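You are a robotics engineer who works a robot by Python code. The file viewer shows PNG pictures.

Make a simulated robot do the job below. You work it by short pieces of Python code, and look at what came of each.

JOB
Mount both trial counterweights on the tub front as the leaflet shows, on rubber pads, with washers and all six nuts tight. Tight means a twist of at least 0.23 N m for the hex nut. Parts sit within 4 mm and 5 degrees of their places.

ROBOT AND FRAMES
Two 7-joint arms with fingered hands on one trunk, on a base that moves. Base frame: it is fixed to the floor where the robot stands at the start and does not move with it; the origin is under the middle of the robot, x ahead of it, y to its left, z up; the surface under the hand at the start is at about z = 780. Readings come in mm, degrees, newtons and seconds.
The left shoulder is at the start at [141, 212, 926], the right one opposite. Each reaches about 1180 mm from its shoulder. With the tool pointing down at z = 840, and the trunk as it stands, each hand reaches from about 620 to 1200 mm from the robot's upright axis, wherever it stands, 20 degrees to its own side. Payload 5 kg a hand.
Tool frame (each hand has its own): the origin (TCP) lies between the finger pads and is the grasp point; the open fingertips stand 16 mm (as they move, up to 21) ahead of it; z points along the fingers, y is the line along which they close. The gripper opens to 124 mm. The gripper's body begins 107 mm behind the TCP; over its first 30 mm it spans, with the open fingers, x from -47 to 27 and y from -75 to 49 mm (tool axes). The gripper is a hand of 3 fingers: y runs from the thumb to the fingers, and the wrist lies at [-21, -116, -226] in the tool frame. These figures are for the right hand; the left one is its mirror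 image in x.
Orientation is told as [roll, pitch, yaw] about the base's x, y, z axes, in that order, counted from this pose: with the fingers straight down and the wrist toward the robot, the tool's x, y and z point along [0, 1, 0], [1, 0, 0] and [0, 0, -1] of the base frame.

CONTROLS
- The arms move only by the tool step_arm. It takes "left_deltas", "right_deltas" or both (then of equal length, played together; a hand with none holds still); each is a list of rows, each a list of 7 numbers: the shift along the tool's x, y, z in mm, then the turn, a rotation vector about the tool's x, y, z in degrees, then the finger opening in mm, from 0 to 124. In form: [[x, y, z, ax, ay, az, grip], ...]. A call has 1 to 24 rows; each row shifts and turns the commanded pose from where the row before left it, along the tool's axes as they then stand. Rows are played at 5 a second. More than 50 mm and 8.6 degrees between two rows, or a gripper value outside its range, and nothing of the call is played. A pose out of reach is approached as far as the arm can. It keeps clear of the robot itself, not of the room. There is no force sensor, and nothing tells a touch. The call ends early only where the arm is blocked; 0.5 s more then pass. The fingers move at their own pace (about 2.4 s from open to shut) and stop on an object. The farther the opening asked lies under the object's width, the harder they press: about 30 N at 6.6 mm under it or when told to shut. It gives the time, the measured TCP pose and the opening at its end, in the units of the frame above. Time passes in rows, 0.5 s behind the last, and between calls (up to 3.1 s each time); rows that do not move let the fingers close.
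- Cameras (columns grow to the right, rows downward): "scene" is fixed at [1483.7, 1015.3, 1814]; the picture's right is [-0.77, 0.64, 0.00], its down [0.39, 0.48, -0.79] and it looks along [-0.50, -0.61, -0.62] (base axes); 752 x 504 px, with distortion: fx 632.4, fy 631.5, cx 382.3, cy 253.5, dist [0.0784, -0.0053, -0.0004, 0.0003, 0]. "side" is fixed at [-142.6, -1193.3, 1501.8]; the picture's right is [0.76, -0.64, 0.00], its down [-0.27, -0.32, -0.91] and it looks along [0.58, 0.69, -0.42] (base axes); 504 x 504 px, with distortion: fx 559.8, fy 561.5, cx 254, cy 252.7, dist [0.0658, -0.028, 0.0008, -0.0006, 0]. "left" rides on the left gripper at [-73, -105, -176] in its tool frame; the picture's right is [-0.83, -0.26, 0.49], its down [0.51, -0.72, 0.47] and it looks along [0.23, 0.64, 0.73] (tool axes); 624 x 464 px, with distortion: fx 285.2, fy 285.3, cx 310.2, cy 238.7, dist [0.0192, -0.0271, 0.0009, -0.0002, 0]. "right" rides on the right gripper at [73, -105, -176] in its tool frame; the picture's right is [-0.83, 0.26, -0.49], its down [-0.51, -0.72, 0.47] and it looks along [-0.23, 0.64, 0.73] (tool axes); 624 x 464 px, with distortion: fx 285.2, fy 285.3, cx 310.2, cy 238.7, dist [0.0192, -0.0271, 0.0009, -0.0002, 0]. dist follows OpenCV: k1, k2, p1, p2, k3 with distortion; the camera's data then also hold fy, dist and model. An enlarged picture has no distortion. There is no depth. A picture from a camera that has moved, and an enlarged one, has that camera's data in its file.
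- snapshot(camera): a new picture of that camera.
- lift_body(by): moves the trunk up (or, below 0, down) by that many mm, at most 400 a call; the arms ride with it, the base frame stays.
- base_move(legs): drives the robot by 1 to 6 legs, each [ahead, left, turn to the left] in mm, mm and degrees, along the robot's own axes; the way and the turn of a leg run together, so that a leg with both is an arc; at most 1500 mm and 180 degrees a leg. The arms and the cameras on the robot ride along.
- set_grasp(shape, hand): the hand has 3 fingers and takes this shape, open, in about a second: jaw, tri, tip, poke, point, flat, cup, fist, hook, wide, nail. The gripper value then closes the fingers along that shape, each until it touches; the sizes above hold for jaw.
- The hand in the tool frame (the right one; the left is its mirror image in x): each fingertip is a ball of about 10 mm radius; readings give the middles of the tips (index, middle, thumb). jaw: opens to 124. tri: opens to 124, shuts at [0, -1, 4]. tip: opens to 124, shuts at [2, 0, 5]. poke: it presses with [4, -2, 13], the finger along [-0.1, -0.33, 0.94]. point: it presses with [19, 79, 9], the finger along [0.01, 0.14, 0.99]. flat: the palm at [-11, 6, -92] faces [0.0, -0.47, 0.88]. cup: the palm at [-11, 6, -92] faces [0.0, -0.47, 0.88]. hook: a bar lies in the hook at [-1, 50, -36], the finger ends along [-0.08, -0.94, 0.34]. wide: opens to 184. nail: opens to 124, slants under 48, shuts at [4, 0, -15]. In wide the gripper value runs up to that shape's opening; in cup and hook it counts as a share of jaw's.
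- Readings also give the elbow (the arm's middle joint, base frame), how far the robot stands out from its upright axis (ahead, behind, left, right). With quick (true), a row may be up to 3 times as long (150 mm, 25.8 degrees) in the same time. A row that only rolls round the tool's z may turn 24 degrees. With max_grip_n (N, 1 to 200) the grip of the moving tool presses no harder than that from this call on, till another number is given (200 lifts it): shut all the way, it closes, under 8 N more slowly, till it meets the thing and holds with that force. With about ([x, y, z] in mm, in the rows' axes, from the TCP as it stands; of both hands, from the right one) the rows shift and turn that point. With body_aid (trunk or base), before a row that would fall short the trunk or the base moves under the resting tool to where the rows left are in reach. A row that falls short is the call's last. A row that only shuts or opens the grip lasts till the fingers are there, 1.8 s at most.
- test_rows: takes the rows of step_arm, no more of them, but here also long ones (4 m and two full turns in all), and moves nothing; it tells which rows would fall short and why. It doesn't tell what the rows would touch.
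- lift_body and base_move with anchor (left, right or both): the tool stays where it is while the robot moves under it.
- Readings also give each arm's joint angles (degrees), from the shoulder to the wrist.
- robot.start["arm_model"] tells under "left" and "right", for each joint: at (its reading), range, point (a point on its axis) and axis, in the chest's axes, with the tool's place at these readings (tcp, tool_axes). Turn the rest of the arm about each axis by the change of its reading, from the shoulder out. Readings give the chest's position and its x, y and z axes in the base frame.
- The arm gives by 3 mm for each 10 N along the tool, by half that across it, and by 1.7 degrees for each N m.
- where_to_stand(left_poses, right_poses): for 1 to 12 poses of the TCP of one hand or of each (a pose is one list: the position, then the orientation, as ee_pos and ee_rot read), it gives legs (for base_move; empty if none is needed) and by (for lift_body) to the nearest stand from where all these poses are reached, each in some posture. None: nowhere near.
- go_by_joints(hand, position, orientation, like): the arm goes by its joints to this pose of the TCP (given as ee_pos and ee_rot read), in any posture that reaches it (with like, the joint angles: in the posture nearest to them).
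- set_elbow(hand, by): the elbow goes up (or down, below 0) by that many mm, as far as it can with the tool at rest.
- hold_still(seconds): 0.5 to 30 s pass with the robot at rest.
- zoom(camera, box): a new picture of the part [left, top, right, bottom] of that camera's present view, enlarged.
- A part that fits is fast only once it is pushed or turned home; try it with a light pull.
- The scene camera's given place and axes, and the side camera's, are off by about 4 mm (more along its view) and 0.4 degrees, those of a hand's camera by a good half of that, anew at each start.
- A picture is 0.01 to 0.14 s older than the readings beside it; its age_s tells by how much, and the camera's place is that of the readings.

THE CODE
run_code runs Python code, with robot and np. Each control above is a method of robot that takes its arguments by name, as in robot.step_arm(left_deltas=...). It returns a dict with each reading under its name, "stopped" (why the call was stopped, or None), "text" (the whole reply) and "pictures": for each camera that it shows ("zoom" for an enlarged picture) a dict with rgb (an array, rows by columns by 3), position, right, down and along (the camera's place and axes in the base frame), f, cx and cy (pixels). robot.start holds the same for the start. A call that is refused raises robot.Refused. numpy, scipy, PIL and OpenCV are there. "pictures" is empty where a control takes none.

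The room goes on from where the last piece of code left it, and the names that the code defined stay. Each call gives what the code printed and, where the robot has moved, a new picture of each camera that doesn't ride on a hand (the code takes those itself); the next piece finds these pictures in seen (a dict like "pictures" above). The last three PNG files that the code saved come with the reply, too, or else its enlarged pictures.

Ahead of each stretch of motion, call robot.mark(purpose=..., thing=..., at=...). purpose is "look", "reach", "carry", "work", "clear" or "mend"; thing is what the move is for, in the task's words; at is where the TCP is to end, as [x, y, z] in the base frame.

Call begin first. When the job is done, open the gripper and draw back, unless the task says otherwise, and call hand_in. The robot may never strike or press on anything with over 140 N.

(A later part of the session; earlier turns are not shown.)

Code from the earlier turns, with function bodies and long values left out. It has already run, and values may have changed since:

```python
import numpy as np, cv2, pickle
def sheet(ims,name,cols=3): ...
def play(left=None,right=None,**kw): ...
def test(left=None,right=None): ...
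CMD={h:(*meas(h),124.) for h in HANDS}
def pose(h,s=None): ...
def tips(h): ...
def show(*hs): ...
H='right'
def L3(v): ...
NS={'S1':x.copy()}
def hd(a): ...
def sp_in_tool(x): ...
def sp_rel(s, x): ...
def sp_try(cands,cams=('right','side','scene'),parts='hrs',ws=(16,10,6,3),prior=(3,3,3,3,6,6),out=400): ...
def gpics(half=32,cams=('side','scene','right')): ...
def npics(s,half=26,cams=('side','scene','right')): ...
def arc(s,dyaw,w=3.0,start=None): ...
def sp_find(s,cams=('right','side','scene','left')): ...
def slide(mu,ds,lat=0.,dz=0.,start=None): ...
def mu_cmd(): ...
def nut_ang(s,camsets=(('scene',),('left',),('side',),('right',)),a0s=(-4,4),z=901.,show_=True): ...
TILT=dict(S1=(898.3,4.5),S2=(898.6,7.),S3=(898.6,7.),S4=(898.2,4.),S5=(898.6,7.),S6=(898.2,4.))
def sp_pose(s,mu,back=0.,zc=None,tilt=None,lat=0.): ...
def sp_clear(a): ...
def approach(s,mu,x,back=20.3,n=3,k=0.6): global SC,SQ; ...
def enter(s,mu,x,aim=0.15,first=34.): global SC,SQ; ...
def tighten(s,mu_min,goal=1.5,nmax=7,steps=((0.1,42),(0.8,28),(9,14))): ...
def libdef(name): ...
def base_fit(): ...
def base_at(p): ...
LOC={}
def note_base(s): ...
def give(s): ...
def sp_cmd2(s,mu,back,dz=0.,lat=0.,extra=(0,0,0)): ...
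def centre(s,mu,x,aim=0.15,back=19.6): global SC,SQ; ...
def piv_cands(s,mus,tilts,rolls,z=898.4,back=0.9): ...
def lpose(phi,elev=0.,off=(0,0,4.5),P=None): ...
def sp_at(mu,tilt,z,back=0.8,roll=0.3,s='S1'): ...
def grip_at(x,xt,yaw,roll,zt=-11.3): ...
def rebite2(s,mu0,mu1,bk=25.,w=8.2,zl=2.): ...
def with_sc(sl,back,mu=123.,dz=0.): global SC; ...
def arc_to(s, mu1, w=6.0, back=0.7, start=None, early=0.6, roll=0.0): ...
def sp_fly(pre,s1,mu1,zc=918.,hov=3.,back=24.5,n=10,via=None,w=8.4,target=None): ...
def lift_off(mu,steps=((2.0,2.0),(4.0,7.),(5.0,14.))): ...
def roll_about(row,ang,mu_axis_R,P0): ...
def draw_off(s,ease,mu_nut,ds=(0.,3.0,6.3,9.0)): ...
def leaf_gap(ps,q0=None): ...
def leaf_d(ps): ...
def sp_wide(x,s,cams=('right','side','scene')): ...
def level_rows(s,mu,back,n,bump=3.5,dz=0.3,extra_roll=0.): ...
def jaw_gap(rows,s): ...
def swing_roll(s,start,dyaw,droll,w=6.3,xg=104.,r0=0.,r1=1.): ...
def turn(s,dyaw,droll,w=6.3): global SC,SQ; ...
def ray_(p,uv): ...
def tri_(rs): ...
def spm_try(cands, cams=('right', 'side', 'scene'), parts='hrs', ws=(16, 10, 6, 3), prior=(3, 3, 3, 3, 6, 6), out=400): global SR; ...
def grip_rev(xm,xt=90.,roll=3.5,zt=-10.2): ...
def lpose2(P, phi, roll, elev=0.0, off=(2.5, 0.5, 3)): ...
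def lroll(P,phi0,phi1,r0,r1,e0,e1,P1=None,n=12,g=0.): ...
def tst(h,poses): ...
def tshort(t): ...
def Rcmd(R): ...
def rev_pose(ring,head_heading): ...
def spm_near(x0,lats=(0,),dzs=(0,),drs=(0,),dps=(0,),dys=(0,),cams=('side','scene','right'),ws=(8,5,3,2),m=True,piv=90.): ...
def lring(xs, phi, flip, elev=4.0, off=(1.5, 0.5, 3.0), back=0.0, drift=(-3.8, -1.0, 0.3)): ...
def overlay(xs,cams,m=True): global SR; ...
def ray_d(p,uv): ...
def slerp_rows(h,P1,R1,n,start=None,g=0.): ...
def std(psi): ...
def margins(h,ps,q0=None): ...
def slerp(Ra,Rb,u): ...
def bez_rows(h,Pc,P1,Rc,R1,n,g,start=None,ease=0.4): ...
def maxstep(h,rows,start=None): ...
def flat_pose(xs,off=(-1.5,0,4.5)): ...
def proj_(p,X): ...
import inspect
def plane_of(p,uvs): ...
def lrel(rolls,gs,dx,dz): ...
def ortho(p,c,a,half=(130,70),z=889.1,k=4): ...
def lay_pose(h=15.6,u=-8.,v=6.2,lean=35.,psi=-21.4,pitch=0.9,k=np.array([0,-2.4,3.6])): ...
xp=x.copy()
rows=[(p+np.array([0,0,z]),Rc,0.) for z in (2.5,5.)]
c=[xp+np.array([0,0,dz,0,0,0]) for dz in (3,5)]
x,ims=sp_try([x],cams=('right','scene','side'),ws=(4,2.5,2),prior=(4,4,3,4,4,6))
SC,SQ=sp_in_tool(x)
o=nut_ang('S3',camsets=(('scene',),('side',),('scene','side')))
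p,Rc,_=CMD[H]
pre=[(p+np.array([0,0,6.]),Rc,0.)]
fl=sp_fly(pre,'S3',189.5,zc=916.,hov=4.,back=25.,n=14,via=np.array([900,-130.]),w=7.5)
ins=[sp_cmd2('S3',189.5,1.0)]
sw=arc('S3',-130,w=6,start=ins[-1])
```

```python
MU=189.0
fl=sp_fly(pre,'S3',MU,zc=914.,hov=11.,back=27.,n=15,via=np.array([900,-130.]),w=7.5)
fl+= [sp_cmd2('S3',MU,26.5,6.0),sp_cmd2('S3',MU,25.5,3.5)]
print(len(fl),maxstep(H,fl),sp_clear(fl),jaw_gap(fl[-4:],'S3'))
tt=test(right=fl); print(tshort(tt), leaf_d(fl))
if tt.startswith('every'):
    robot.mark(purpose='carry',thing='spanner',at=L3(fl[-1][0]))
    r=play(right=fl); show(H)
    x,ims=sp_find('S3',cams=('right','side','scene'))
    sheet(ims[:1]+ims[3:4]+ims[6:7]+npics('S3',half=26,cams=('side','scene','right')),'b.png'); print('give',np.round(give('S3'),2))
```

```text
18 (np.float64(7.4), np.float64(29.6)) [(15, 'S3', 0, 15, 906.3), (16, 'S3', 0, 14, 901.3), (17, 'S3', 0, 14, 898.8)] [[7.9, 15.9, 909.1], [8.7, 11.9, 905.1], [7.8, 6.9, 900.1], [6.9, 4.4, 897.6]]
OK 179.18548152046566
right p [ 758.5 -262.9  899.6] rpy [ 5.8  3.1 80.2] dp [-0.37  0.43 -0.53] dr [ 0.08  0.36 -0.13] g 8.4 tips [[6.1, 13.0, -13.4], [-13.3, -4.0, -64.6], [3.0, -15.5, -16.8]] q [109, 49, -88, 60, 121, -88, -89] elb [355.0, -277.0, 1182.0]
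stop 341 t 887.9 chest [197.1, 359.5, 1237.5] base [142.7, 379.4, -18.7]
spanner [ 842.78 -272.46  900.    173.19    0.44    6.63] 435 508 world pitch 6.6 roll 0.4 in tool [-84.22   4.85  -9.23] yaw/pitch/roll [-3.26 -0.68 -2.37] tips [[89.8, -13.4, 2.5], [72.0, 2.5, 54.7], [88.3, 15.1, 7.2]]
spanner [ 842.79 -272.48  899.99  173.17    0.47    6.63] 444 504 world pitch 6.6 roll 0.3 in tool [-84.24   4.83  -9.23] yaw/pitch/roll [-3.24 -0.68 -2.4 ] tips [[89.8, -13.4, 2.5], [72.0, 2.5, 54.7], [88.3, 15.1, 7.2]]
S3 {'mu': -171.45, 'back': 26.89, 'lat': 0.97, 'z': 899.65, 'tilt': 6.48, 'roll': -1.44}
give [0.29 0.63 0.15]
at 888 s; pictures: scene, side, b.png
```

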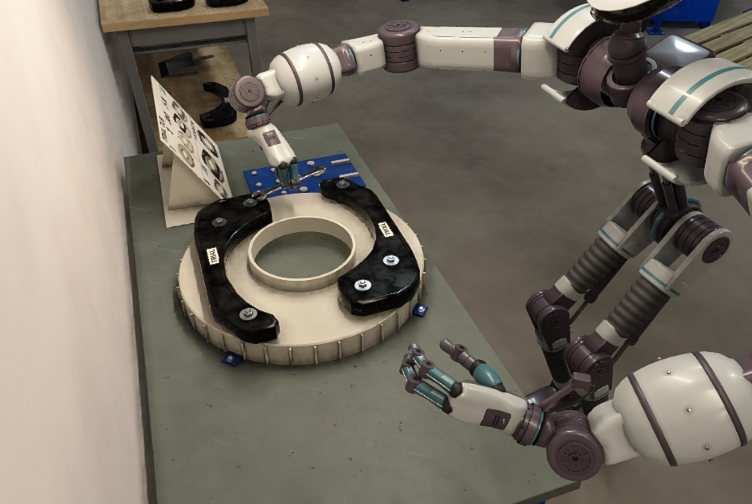

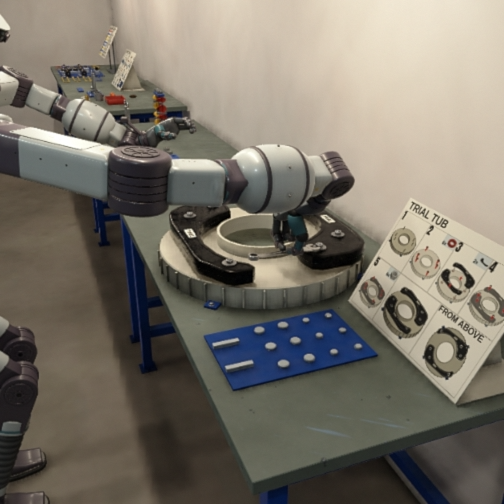

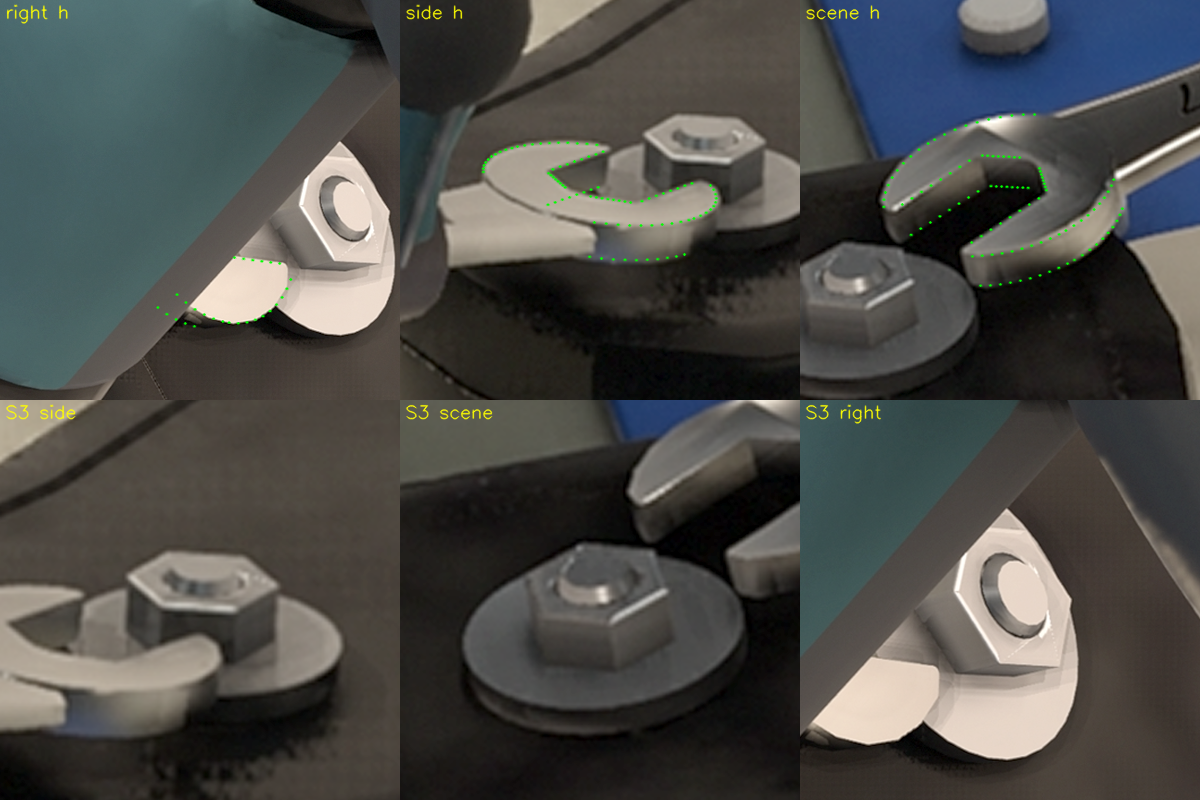

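```python
SC,SQ=sp_in_tool(x); print(SC.round(2),mu_cmd())
P,R=pose(H); LOC['S3']=[P-CMD[H][0]-base_at(P)]*3; print(LOC['S3'][0])
o=nut_ang('S3',camsets=(('right',),('scene',),('right','scene','side')))
b=level_rows('S3',MU,20.4,3,bump=0.,dz=0.2)
print(jaw_gap(b,'S3'),maxstep(H,b))
tt=test(right=b); print(tshort(tt))
sheet(o,'a.png')
```

```text
[-84.24   4.83  -9.23] 188.66048091323373
[-1.2  -0.23  0.03]
(('right',), [871.75, -267.27, 901.08, 40.02, 0.01, -1.39], array([-111.59,   14.8 ,  -13.64]))
(('right',), [871.74, -267.27, 901.08, 39.97, 0.01, -1.44], array([-111.58,   14.8 ,  -13.64]))
(('scene',), [872.07, -267.01, 900.99, 37.03, -2.79, 0.02], array([-111.86,   15.11,  -13.59]))
(('scene',), [872.08, -266.99, 900.98, 37.08, -2.89, 0.02], array([-111.88,   15.14,  -13.59]))
(('right', 'scene', 'side'), [872.13, -267.17, 900.85, 39.39, 0.01, -2.22], array([-111.96,   14.98,  -13.45]))
(('right', 'scene', 'side'), [872.13, -267.16, 900.85, 39.45, 0.01, -2.29], array([-111.96,   14.98,  -13.46]))
[[5.9, 2.5, 895.7], [3.9, 2.2, 895.4], [2.6, 1.8, 895.0]] (np.float64(0.7), np.float64(2.9))
OK
at 888 s; pictures: scene, side, a.png
```

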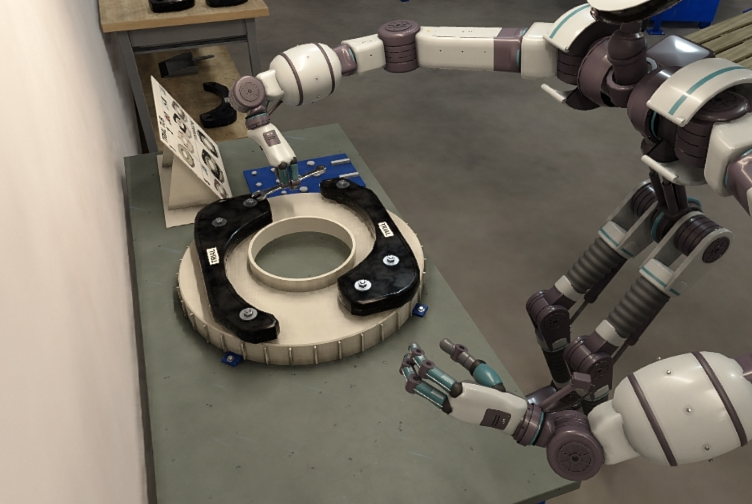

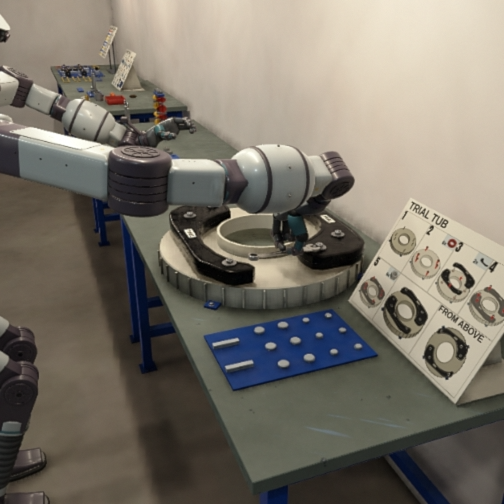

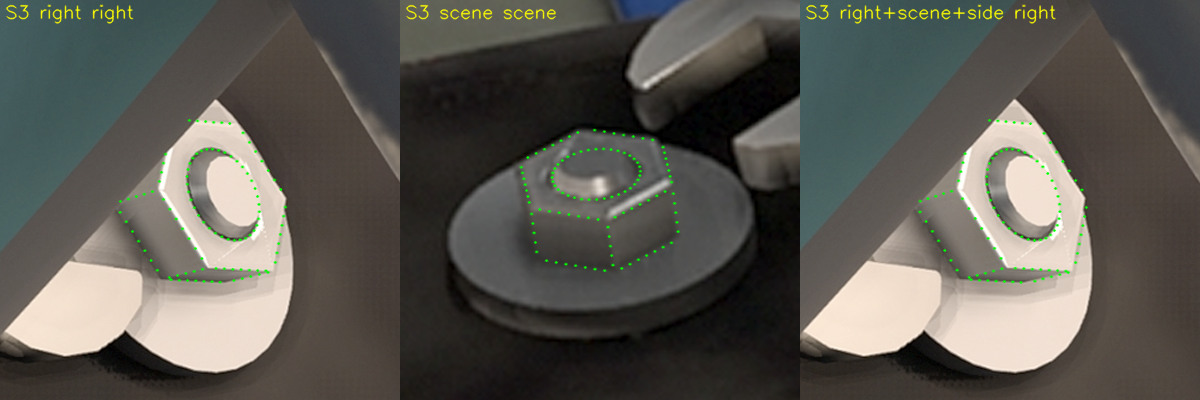

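```python
MU=189.5
b=level_rows('S3',MU,20.4,3,bump=0.,dz=0.2)
robot.mark(purpose='reach',thing='hex nut',at=L3(b[-1][0]))
r=play(right=b); show(H)
x,ims=sp_find('S3',cams=('right','side','scene'))
sheet(ims[:1]+ims[3:4]+ims[6:7]+npics('S3',half=22,cams=('side','scene','right')),'b.png'); print('give',np.round(give('S3'),2),SC.round(2))
```

```text
right p [ 764.4 -263.2  897.1] rpy [ 4.2  4.  80.9] dp [-0.35  0.34 -0.27] dr [ 0.03 -0.05 -0.14] g 8.4 tips [[6.1, 13.0, -13.4], [-13.3, -4.0, -64.6], [3.0, -15.5, -16.8]] q [109, 49, -87, 60, 120, -87, -90] elb [358.0, -275.0, 1178.0]
stop 342 t 889.0 chest [196.6, 359.5, 1237.5] base [142.7, 379.4, -18.7]
spanner [ 848.62 -271.29  899.94  173.97   -0.84    5.24] 417 503 world pitch 5.1 roll 1.4 in tool [-84.01   5.06  -9.46] yaw/pitch/roll [-3.31 -0.66 -2.37] tips [[89.5, -13.2, 2.4], [71.7, 2.7, 54.5], [88.1, 15.2, 7.0]]
spanner [ 848.62 -271.29  899.94  173.96   -0.75    5.24] 427 502 world pitch 5.1 roll 1.3 in tool [-84.01   5.06  -9.45] yaw/pitch/roll [-3.31 -0.67 -2.45] tips [[89.5, -13.2, 2.3], [71.8, 2.6, 54.5], [88.1, 15.2, 7.0]]
S3 {'mu': -170.73, 'back': 20.94, 'lat': 0.36, 'z': 899.66, 'tilt': 5.29, 'roll': -0.1}
give [0.17 0.27 0.29] [-84.24   4.83  -9.23]
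at 889 s; pictures: scene, side, b.png
```

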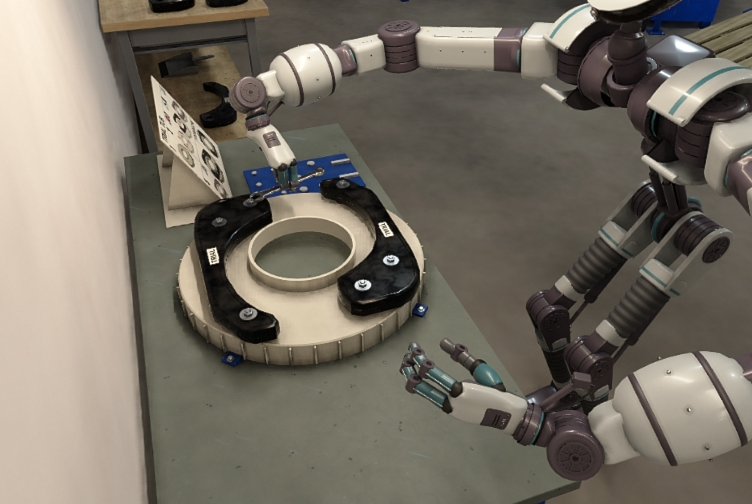

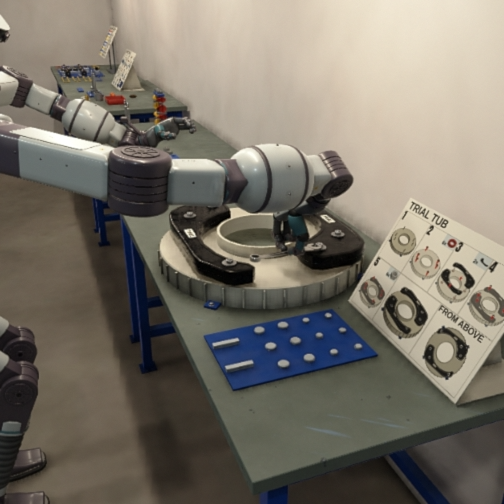

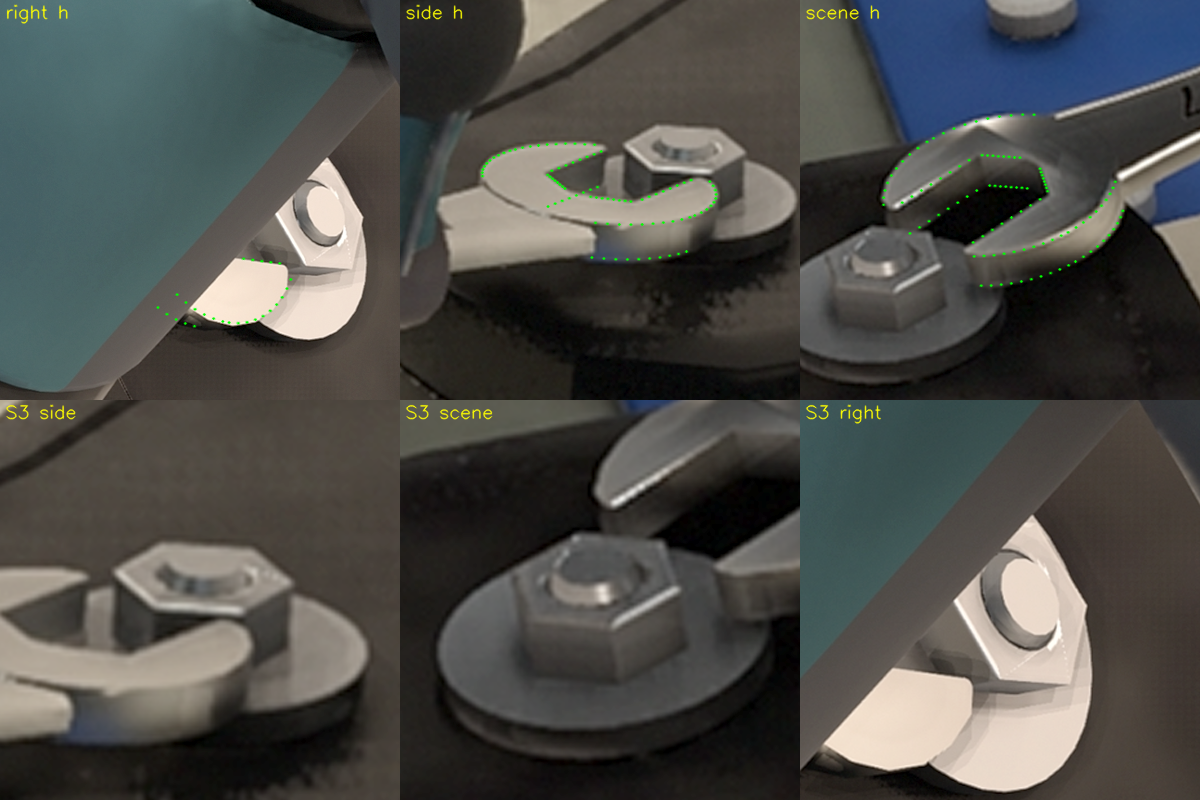

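```python
SC,SQ=sp_in_tool(x); note_base('S3')
b=slide(189.5,(1.2,3.6,6.2,8.2),lat=-0.25,dz=-0.8)
robot.mark(purpose='reach',thing='hex nut',at=L3(b[-1][0]))
r=play(right=b); show(H)
x,ims=sp_find('S3',cams=('right','side','scene'))
sheet(ims[:1]+ims[3:4]+ims[6:7]+npics('S3',half=22,cams=('side','scene','right')),'b.png'); print('give',np.round(give('S3'),2),mu_cmd())
```

```text
right p [ 771.8 -260.6  896.2] rpy [ 4.3  4.  81. ] dp [-0.94  1.34 -0.37] dr [ 0.05  0.01 -0.13] g 8.4 tips [[6.1, 13.0, -13.4], [-13.3, -4.0, -64.6], [3.0, -15.5, -16.8]] q [109, 48, -87, 59, 120, -88, -90] elb [367.0, -271.0, 1179.0]
stop 343 t 890.2 chest [197.0, 359.5, 1237.5] base [142.7, 379.4, -18.7]
spanner [ 856.69 -269.37  898.15  173.65   -0.56    5.36] 401 497 world pitch 5.3 roll 1.1 in tool [-84.78   4.53  -8.68] yaw/pitch/roll [-2.99 -0.76 -2.61] tips [[90.4, -13.4, 2.9], [72.6, 2.2, 55.1], [88.8, 15.1, 7.6]]
spanner [ 856.77 -269.3   898.17  173.65   -0.48    5.33] 416 488 world pitch 5.2 roll 1.1 in tool [-84.85   4.61  -8.72] yaw/pitch/roll [-3.   -0.74 -2.69] tips [[90.4, -13.3, 2.9], [72.6, 2.2, 55.1], [88.9, 15.1, 7.7]]
S3 {'mu': -171.03, 'back': 12.58, 'lat': -0.21, 'z': 897.89, 'tilt': 5.34, 'roll': -0.36}
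give [-0.8   0.85  0.15] 189.40208124310246
at 890 s; pictures: scene, side, b.png
```

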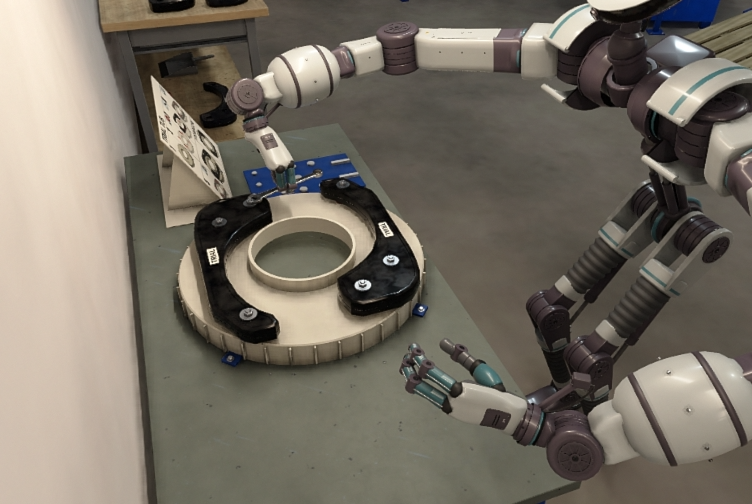

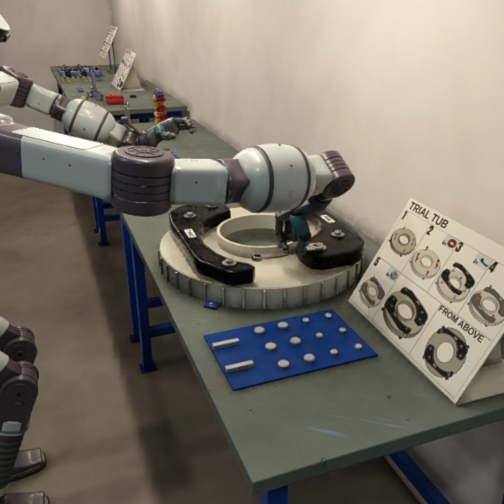

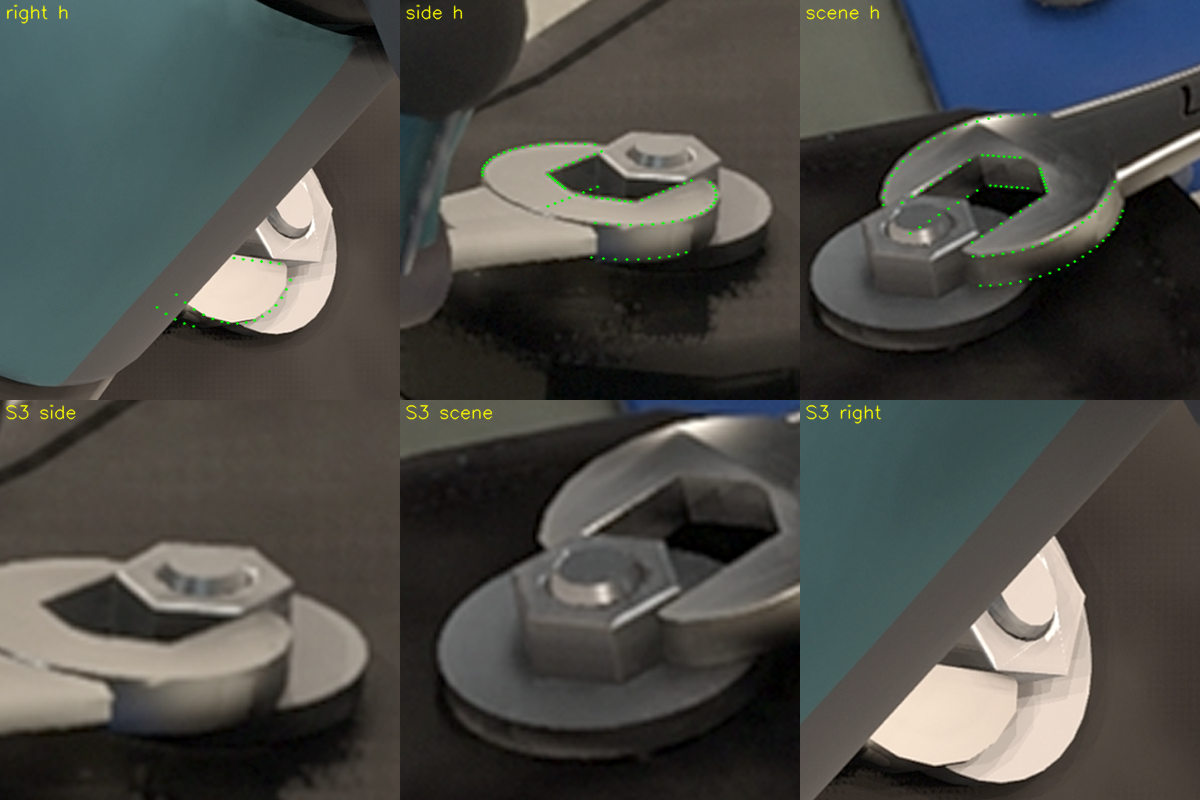

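```python
SC,SQ=sp_in_tool(x)
b=slide(189.3,(2.5,6.0,9.5,11.6),lat=0.15,dz=0.5)
b+=arc('S3',-20,w=5.5,start=b[-1])
print(tshort(test(right=b)))
robot.mark(purpose='work',thing='hex nut',at=L3(b[-1][0]))
r=play(right=b); show(H)
x,ims=sp_find('S3',cams=('right','side','scene')); rl=sp_rel('S3',x)
print('give',np.round(give('S3'),2),'mu cmd %.2f lag %.2f'%(mu_cmd(),(rl['mu']-mu_cmd()+180)%360-180))
sheet(ims[:1]+ims[3:4]+ims[6:7]+gpics(),'b.png')
```

```text
OK
right p [ 791.3 -229.7  896.5] rpy [ 4.6  3.6 61.3] dp [-0.65  0.85 -0.55] dr [0.53 0.03 0.24] g 7.8 tips [[6.1, 13.0, -13.4], [-13.3, -4.0, -64.6], [3.0, -15.5, -16.8]] q [108, 51, -88, 67, 120, -74, -69] elb [343.0, -279.0, 1182.0]
stop 344 t 892.4 chest [196.5, 359.3, 1241.4] base [142.7, 379.4, -18.7]
spanner [ 867.71 -266.36  898.55  154.2     0.92    5.28] 407 524 world pitch 5.2 roll 1.5 in tool [-84.19   4.34  -9.08] yaw/pitch/roll [-3.11 -0.39 -1.88] tips [[89.7, -13.7, 3.3], [71.6, 2.7, 55.2], [88.2, 14.8, 7.6]]
spanner [ 867.71 -266.39  898.58  154.19    0.97    5.26] 409 522 world pitch 5.2 roll 1.4 in tool [-84.21   4.32  -9.1 ] yaw/pitch/roll [-3.09 -0.39 -1.93] tips [[89.7, -13.7, 3.2], [71.6, 2.6, 55.1], [88.2, 14.8, 7.6]]
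S3 {'mu': 169.48, 'back': 1.57, 'lat': 0.15, 'z': 898.3, 'tilt': 5.34, 'roll': 0.01}
give [-0.1   0.5   0.03] mu cmd 169.09 lag 0.39
at 892 s; pictures: scene, side, b.png
```

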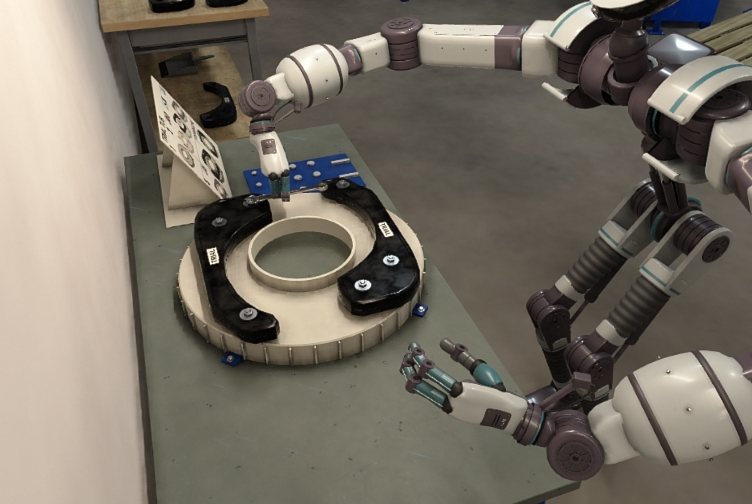

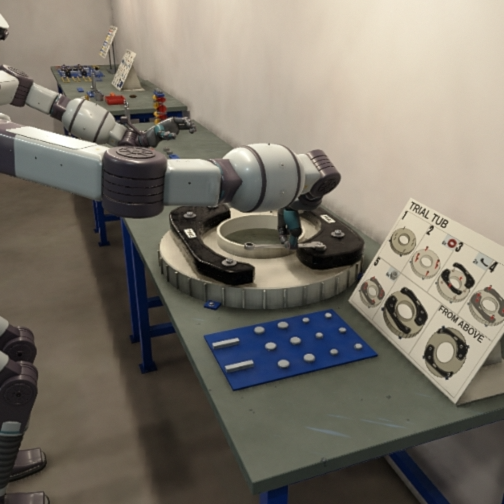

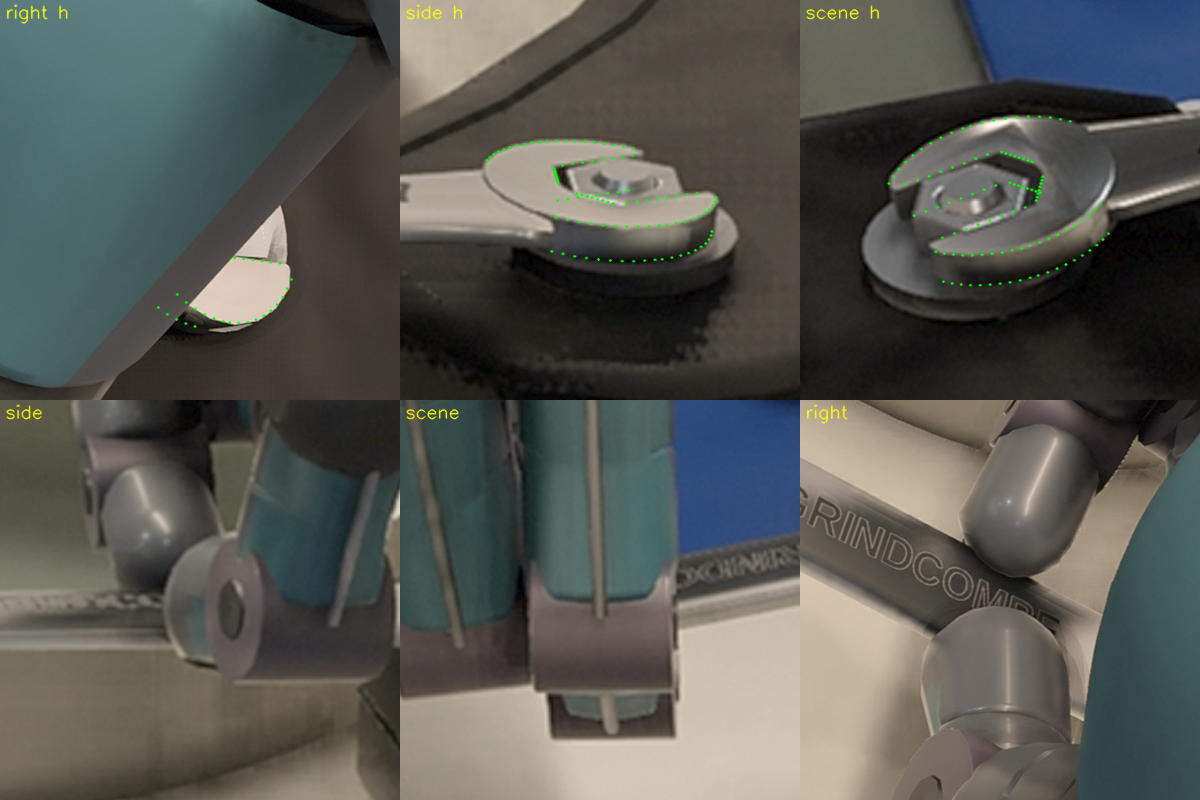

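```python
HIST=[(round(mu_cmd(),1),np.round(give('S3'),2).tolist(),round((rl['mu']-mu_cmd()+180)%360-180,2),tips(H).round(1).tolist())]
def sw(d,w=5.5,dz=0.):
    global x,ims
    b=arc('S3',d,w=w)
    if dz: b=[(q[0]+np.array([0,0,dz*(i+1)/len(b)]),q[1],q[2]) for i,q in enumerate(b)]
    tt=test(right=b)
    if not tt.startswith('every'): print(tt[:300]); return
    robot.mark(purpose='work',thing='hex nut',at=L3(b[-1][0]))
    play(right=b); show(H)
    x,ims=sp_find('S3',cams=('right','side','scene')); rl=sp_rel('S3',x); lag=(rl['mu']-mu_cmd()+180)%360-180
    print('give',np.round(give('S3'),2),'mu cmd %.2f lag %.2f'%(mu_cmd(),lag))
    HIST.append((round(mu_cmd(),1),np.round(give('S3'),2).tolist(),round(lag,2)))
    sheet(ims[:1]+ims[3:4]+ims[6:7]+gpics(),'b.png')
sw(-25)
```

```text
right p [ 813.8 -199.5  897.3] rpy [ 4.5  3.7 36.2] dp [-1.11  0.6   0.23] dr [ 0.43 -0.19  0.06] g 7.9 tips [[6.1, 13.0, -13.4], [-13.3, -4.0, -64.6], [2.8, -17.0, -15.9]] q [110, 54, -91, 78, 111, -57, -38] elb [317.0, -292.0, 1193.0]
stop 345 t 894.0 chest [196.2, 359.2, 1241.9] base [142.7, 379.4, -18.7]
spanner [ 868.45 -264.31  898.43  130.44    3.51    4.21] 382 505 world pitch 5.4 roll 0.9 in tool [-84.21   5.74  -8.19] yaw/pitch/roll [-4.56 -0.61 -2.32] tips [[89.5, -14.6, 3.7], [72.1, 1.8, 55.8], [88.6, 15.5, 7.4]]
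spanner [ 868.41 -264.37  898.32  130.42    3.54    4.23] 399 504 world pitch 5.4 roll 0.9 in tool [-84.25   5.68  -8.08] yaw/pitch/roll [-4.53 -0.65 -2.32] tips [[89.5, -14.6, 3.7], [72.1, 1.7, 55.8], [88.6, 15.4, 7.5]]
S3 {'mu': 145.74, 'back': 1.74, 'lat': -0.08, 'z': 898.04, 'tilt': 5.5, 'roll': -0.54}
give [0.61 0.51 0.88] mu cmd 144.09 lag 1.65
at 894 s; pictures: scene, side, b.png
```

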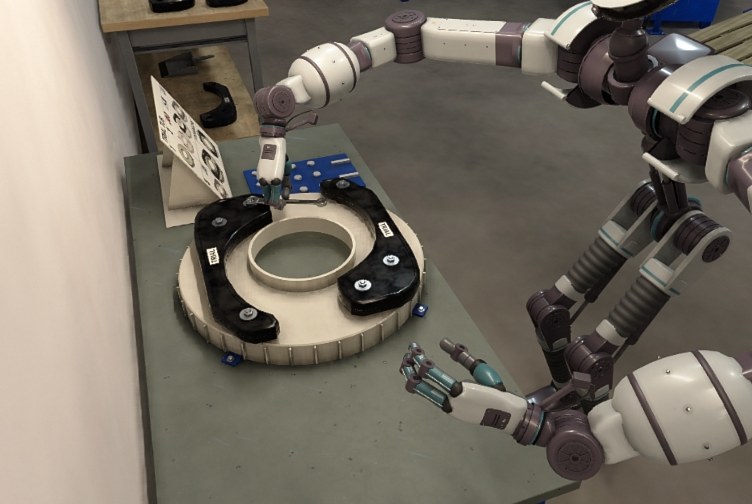

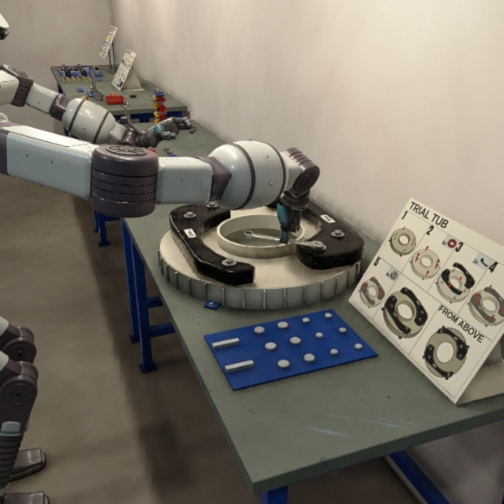

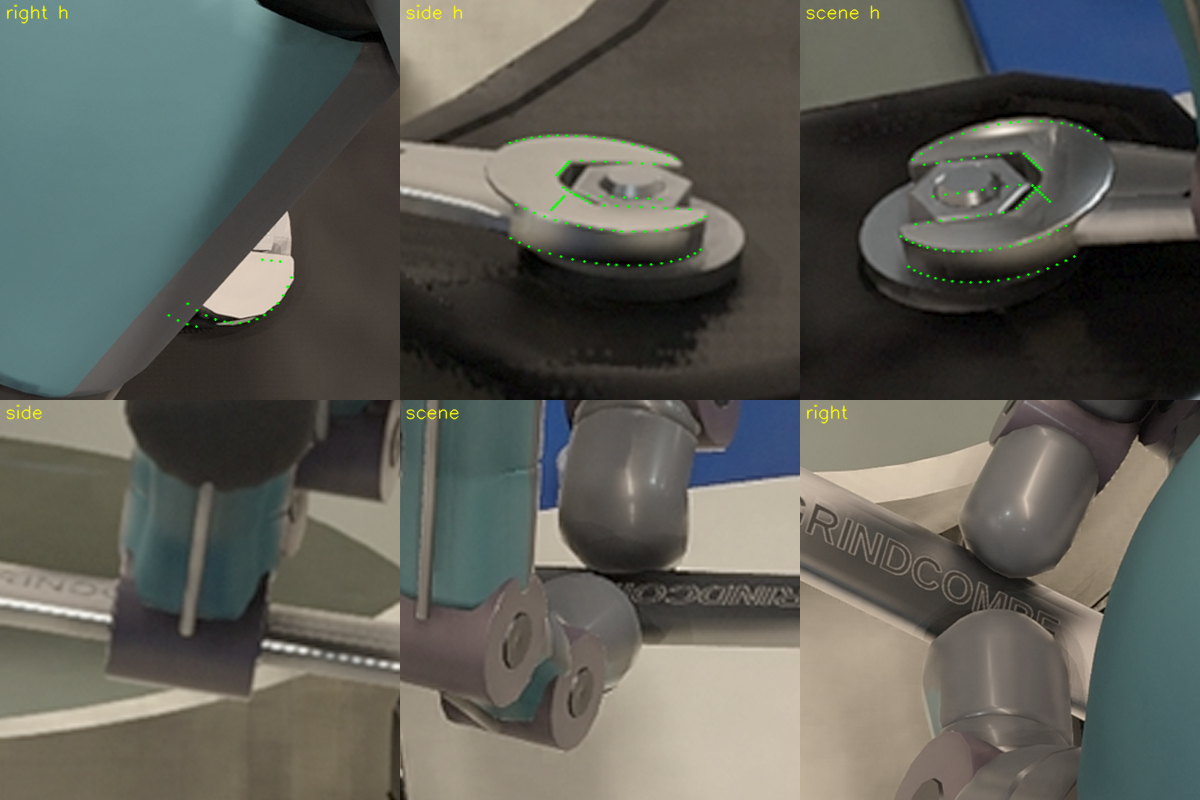

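```python
sw(-8,w=3.0); print(HIST)
o=nut_ang('S3',camsets=(('scene',),('side',)),a0s=(4,12,20))
```

```text
right p [ 823.3 -192.5  895.9] rpy [ 4.5  3.9 28.3] dp [-1.51  0.23 -1.19] dr [ 0.3  -0.04  0.18] g 7.3 tips [[6.1, 13.0, -13.4], [-13.3, -4.0, -64.6], [2.8, -17.0, -15.9]] q [111, 54, -92, 80, 106, -53, -27] elb [317.0, -293.0, 1198.0]
stop 346 t 895.3 chest [196.7, 358.9, 1241.9] base [142.8, 379.4, -18.7]
spanner [ 869.07 -263.99  898.41  122.89    3.62    3.54] 442 522 world pitch 5.0 roll 1.0 in tool [-84.11   6.21  -9.66] yaw/pitch/roll [-4.87 -0.11 -2.47] tips [[89.3, -14.6, 2.9], [71.5, 1.8, 54.9], [88.6, 15.5, 6.7]]
spanner [ 869.21 -263.86  898.29  122.96    3.72    3.42] 452 515 world pitch 5.0 roll 0.8 in tool [-84.08   6.41  -9.56] yaw/pitch/roll [-4.95 -0.12 -2.62] tips [[89.3, -14.5, 3.0], [71.5, 1.7, 55.0], [88.6, 15.5, 6.9]]
S3 {'mu': 138.28, 'back': 1.46, 'lat': -0.38, 'z': 898.03, 'tilt': 5.02, 'roll': -0.5}
give [ 1.2   0.3  -0.51] mu cmd 136.09 lag 2.19
[(np.float64(169.1), [-0.1, 0.5, 0.03], np.float64(0.39), [[793.5, -215.1, 909.5], [807.5, -238.5, 960.0], [782.9, -241.5, 914.4]]), (np.float64(144.1), [0.61, 0.51, 0.88], np.float64(1.65)), (np.float64(136.1), [1.2, 0.3, -0.51], np.float64(2.19))]
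(('scene',), [871.9, -267.25, 901.02, 48.44, -0.03, -0.03], array([-88.1 ,   6.98, -12.65]))
(('scene',), [871.93, -267.18, 901.01, 50.78, -0.03, -0.03], array([-88.05,   7.05, -12.65]))
(('scene',), [871.94, -267.19, 901.01, 50.28, -0.03, -0.03], array([-88.07,   7.05, -12.65]))
(('side',), [872.66, -267.16, 901.05, 52.81, 0.02, -0.02], array([-88.37,   7.7 , -12.76]))
(('side',), [872.61, -267.2, 901.05, 59.39, 0.02, -0.02], array([-88.39,   7.63, -12.75]))
(('side',), [872.71, -267.17, 901.05, 59.93, 0.01, -0.03], array([-88.41,   7.73, -12.76]))
at 895 s; pictures: scene, side, b.png
```

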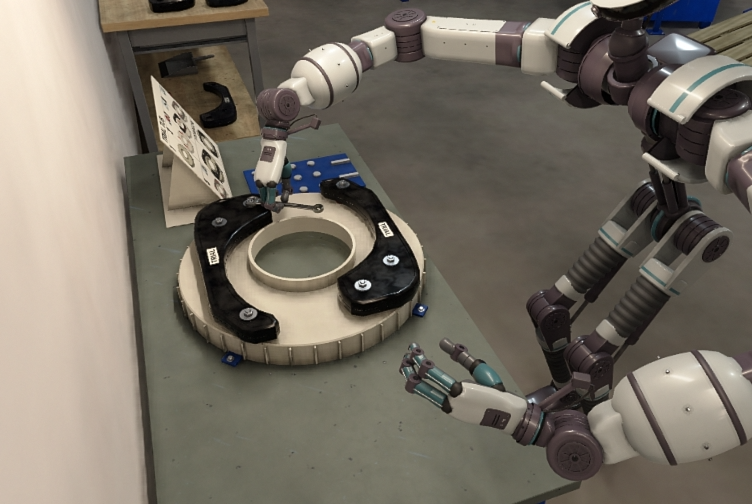

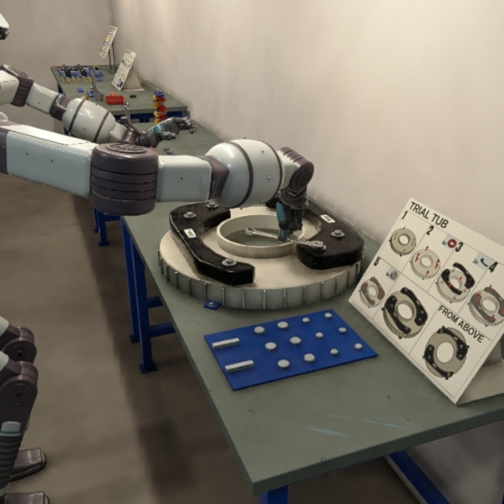

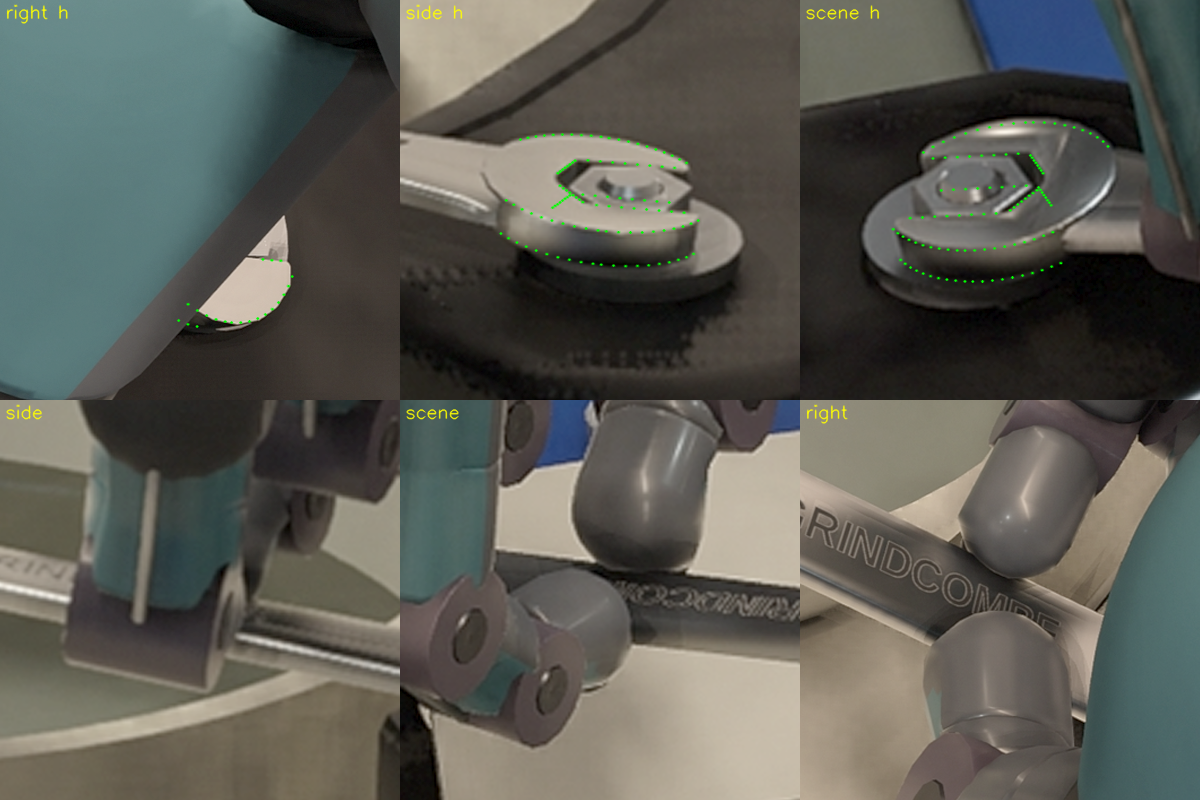

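```python
sw(-6,w=3.0); print(HIST[1:])
```

```text
right p [ 831.2 -186.9  895.8] rpy [ 4.8  3.8 22.1] dp [-1.71  1.25 -1.22] dr [ 0.56 -0.04 -0.05] g 6.9 tips [[6.1, 13.0, -13.4], [-13.3, -4.0, -64.6], [2.1, -16.7, -15.9]] q [114, 54, -96, 82, 103, -49, -18] elb [317.0, -295.0, 1201.0]
stop 347 t 896.4 chest [197.6, 358.9, 1237.3] base [142.7, 379.4, -18.7]
spanner [ 869.31 -263.57  898.34  116.64    3.97    3.06] 432 512 world pitch 4.9 roll 1.0 in tool [-84.79   6.38 -10.07] yaw/pitch/roll [-4.84  0.18 -2.47] tips [[90.0, -14.4, 3.0], [71.9, 2.0, 54.9], [88.5, 15.4, 6.8]]
spanner [ 869.38 -263.46  898.24  116.65    4.11    2.86] 433 510 world pitch 5.0 roll 0.7 in tool [-84.73   6.49  -9.97] yaw/pitch/roll [-4.87  0.15 -2.7 ] tips [[89.9, -14.4, 3.0], [71.9, 1.8, 55.0], [88.5, 15.4, 6.9]]
S3 {'mu': 131.98, 'back': 1.68, 'lat': -0.28, 'z': 897.98, 'tilt': 4.97, 'roll': -0.62}
give [ 0.93  1.14 -0.52] mu cmd 130.09 lag 1.89
[(np.float64(144.1), [0.61, 0.51, 0.88], np.float64(1.65)), (np.float64(136.1), [1.2, 0.3, -0.51], np.float64(2.19)), (np.float64(130.1), [0.93, 1.14, -0.52], np.float64(1.89))]
at 896 s; pictures: scene, side, b.png
```

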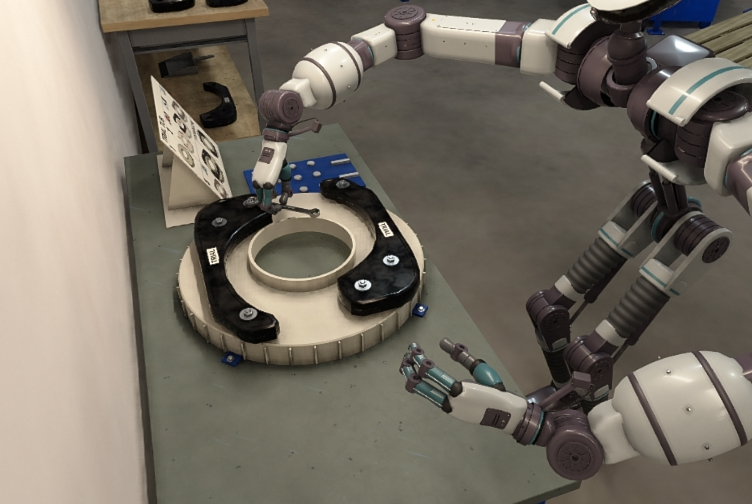

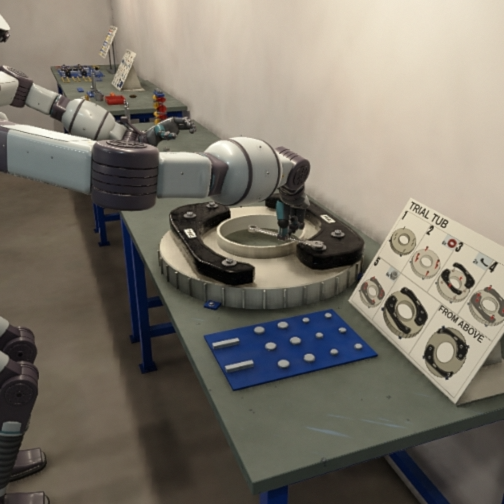

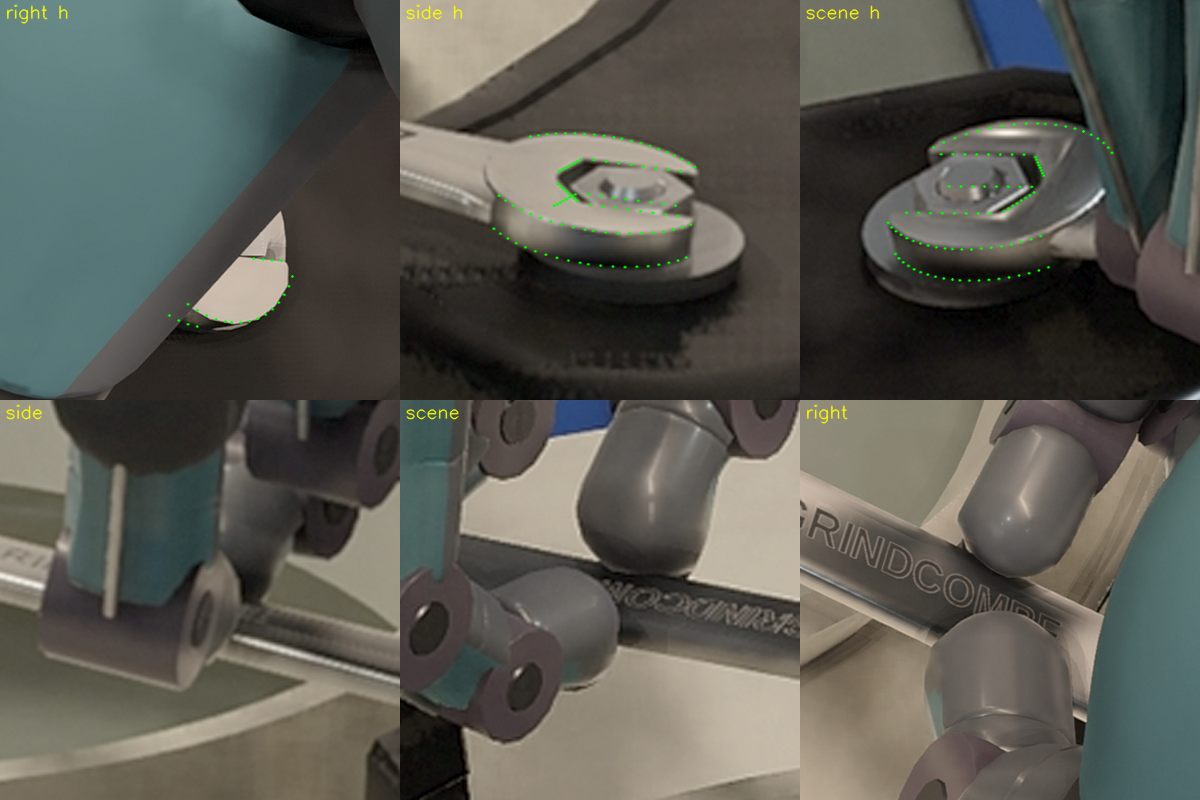

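```python
sw(-10,w=3.5); print(HIST[1:])
c_,Q_=sp_in_tool(x); print('handle at grip',(c_+Q_@np.array([89,1.2,0])).round(2))
```

```text
right p [ 845.1 -181.6  896.1] rpy [ 4.5  3.9 12.4] dp [-2.08  1.   -0.92] dr [ 0.24 -0.14  0.26] g 6.8 tips [[6.1, 13.0, -13.4], [-13.3, -4.0, -64.6], [2.1, -16.7, -15.9]] q [115, 54, -98, 84, 95, -46, -2] elb [323.0, -289.0, 1208.0]
stop 348 t 897.6 chest [197.4, 359.3, 1237.3] base [142.7, 379.4, -18.7]
spanner [ 870.32 -263.08  898.19  107.46    4.46    2.32] 391 494 world pitch 4.9 roll 0.9 in tool [-84.55   7.01  -9.2 ] yaw/pitch/roll [-5.37 -0.11 -2.56] tips [[89.7, -14.6, 3.4], [72.1, 1.8, 55.4], [88.5, 15.2, 7.2]]
spanner [ 870.3  -263.03  898.25  107.48    4.45    2.27] 403 497 world pitch 4.9 roll 0.8 in tool [-84.49   7.    -9.26] yaw/pitch/roll [-5.39 -0.08 -2.6 ] tips [[89.6, -14.6, 3.4], [72.0, 1.7, 55.4], [88.4, 15.2, 7.2]]
S3 {'mu': 122.8, 'back': 1.54, 'lat': -0.54, 'z': 897.99, 'tilt': 4.97, 'roll': -0.5}
give [ 1.53  0.8  -0.18] mu cmd 120.09 lag 2.71
[(np.float64(144.1), [0.61, 0.51, 0.88], np.float64(1.65)), (np.float64(136.1), [1.2, 0.3, -0.51], np.float64(2.19)), (np.float64(130.1), [0.93, 1.14, -0.52], np.float64(1.89)), (np.float64(120.1), [1.53, 0.8, -0.18], np.float64(2.71))]
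handle at grip [ 4.   -2.55 -9.33]
at 898 s; pictures: scene, side, b.png
```

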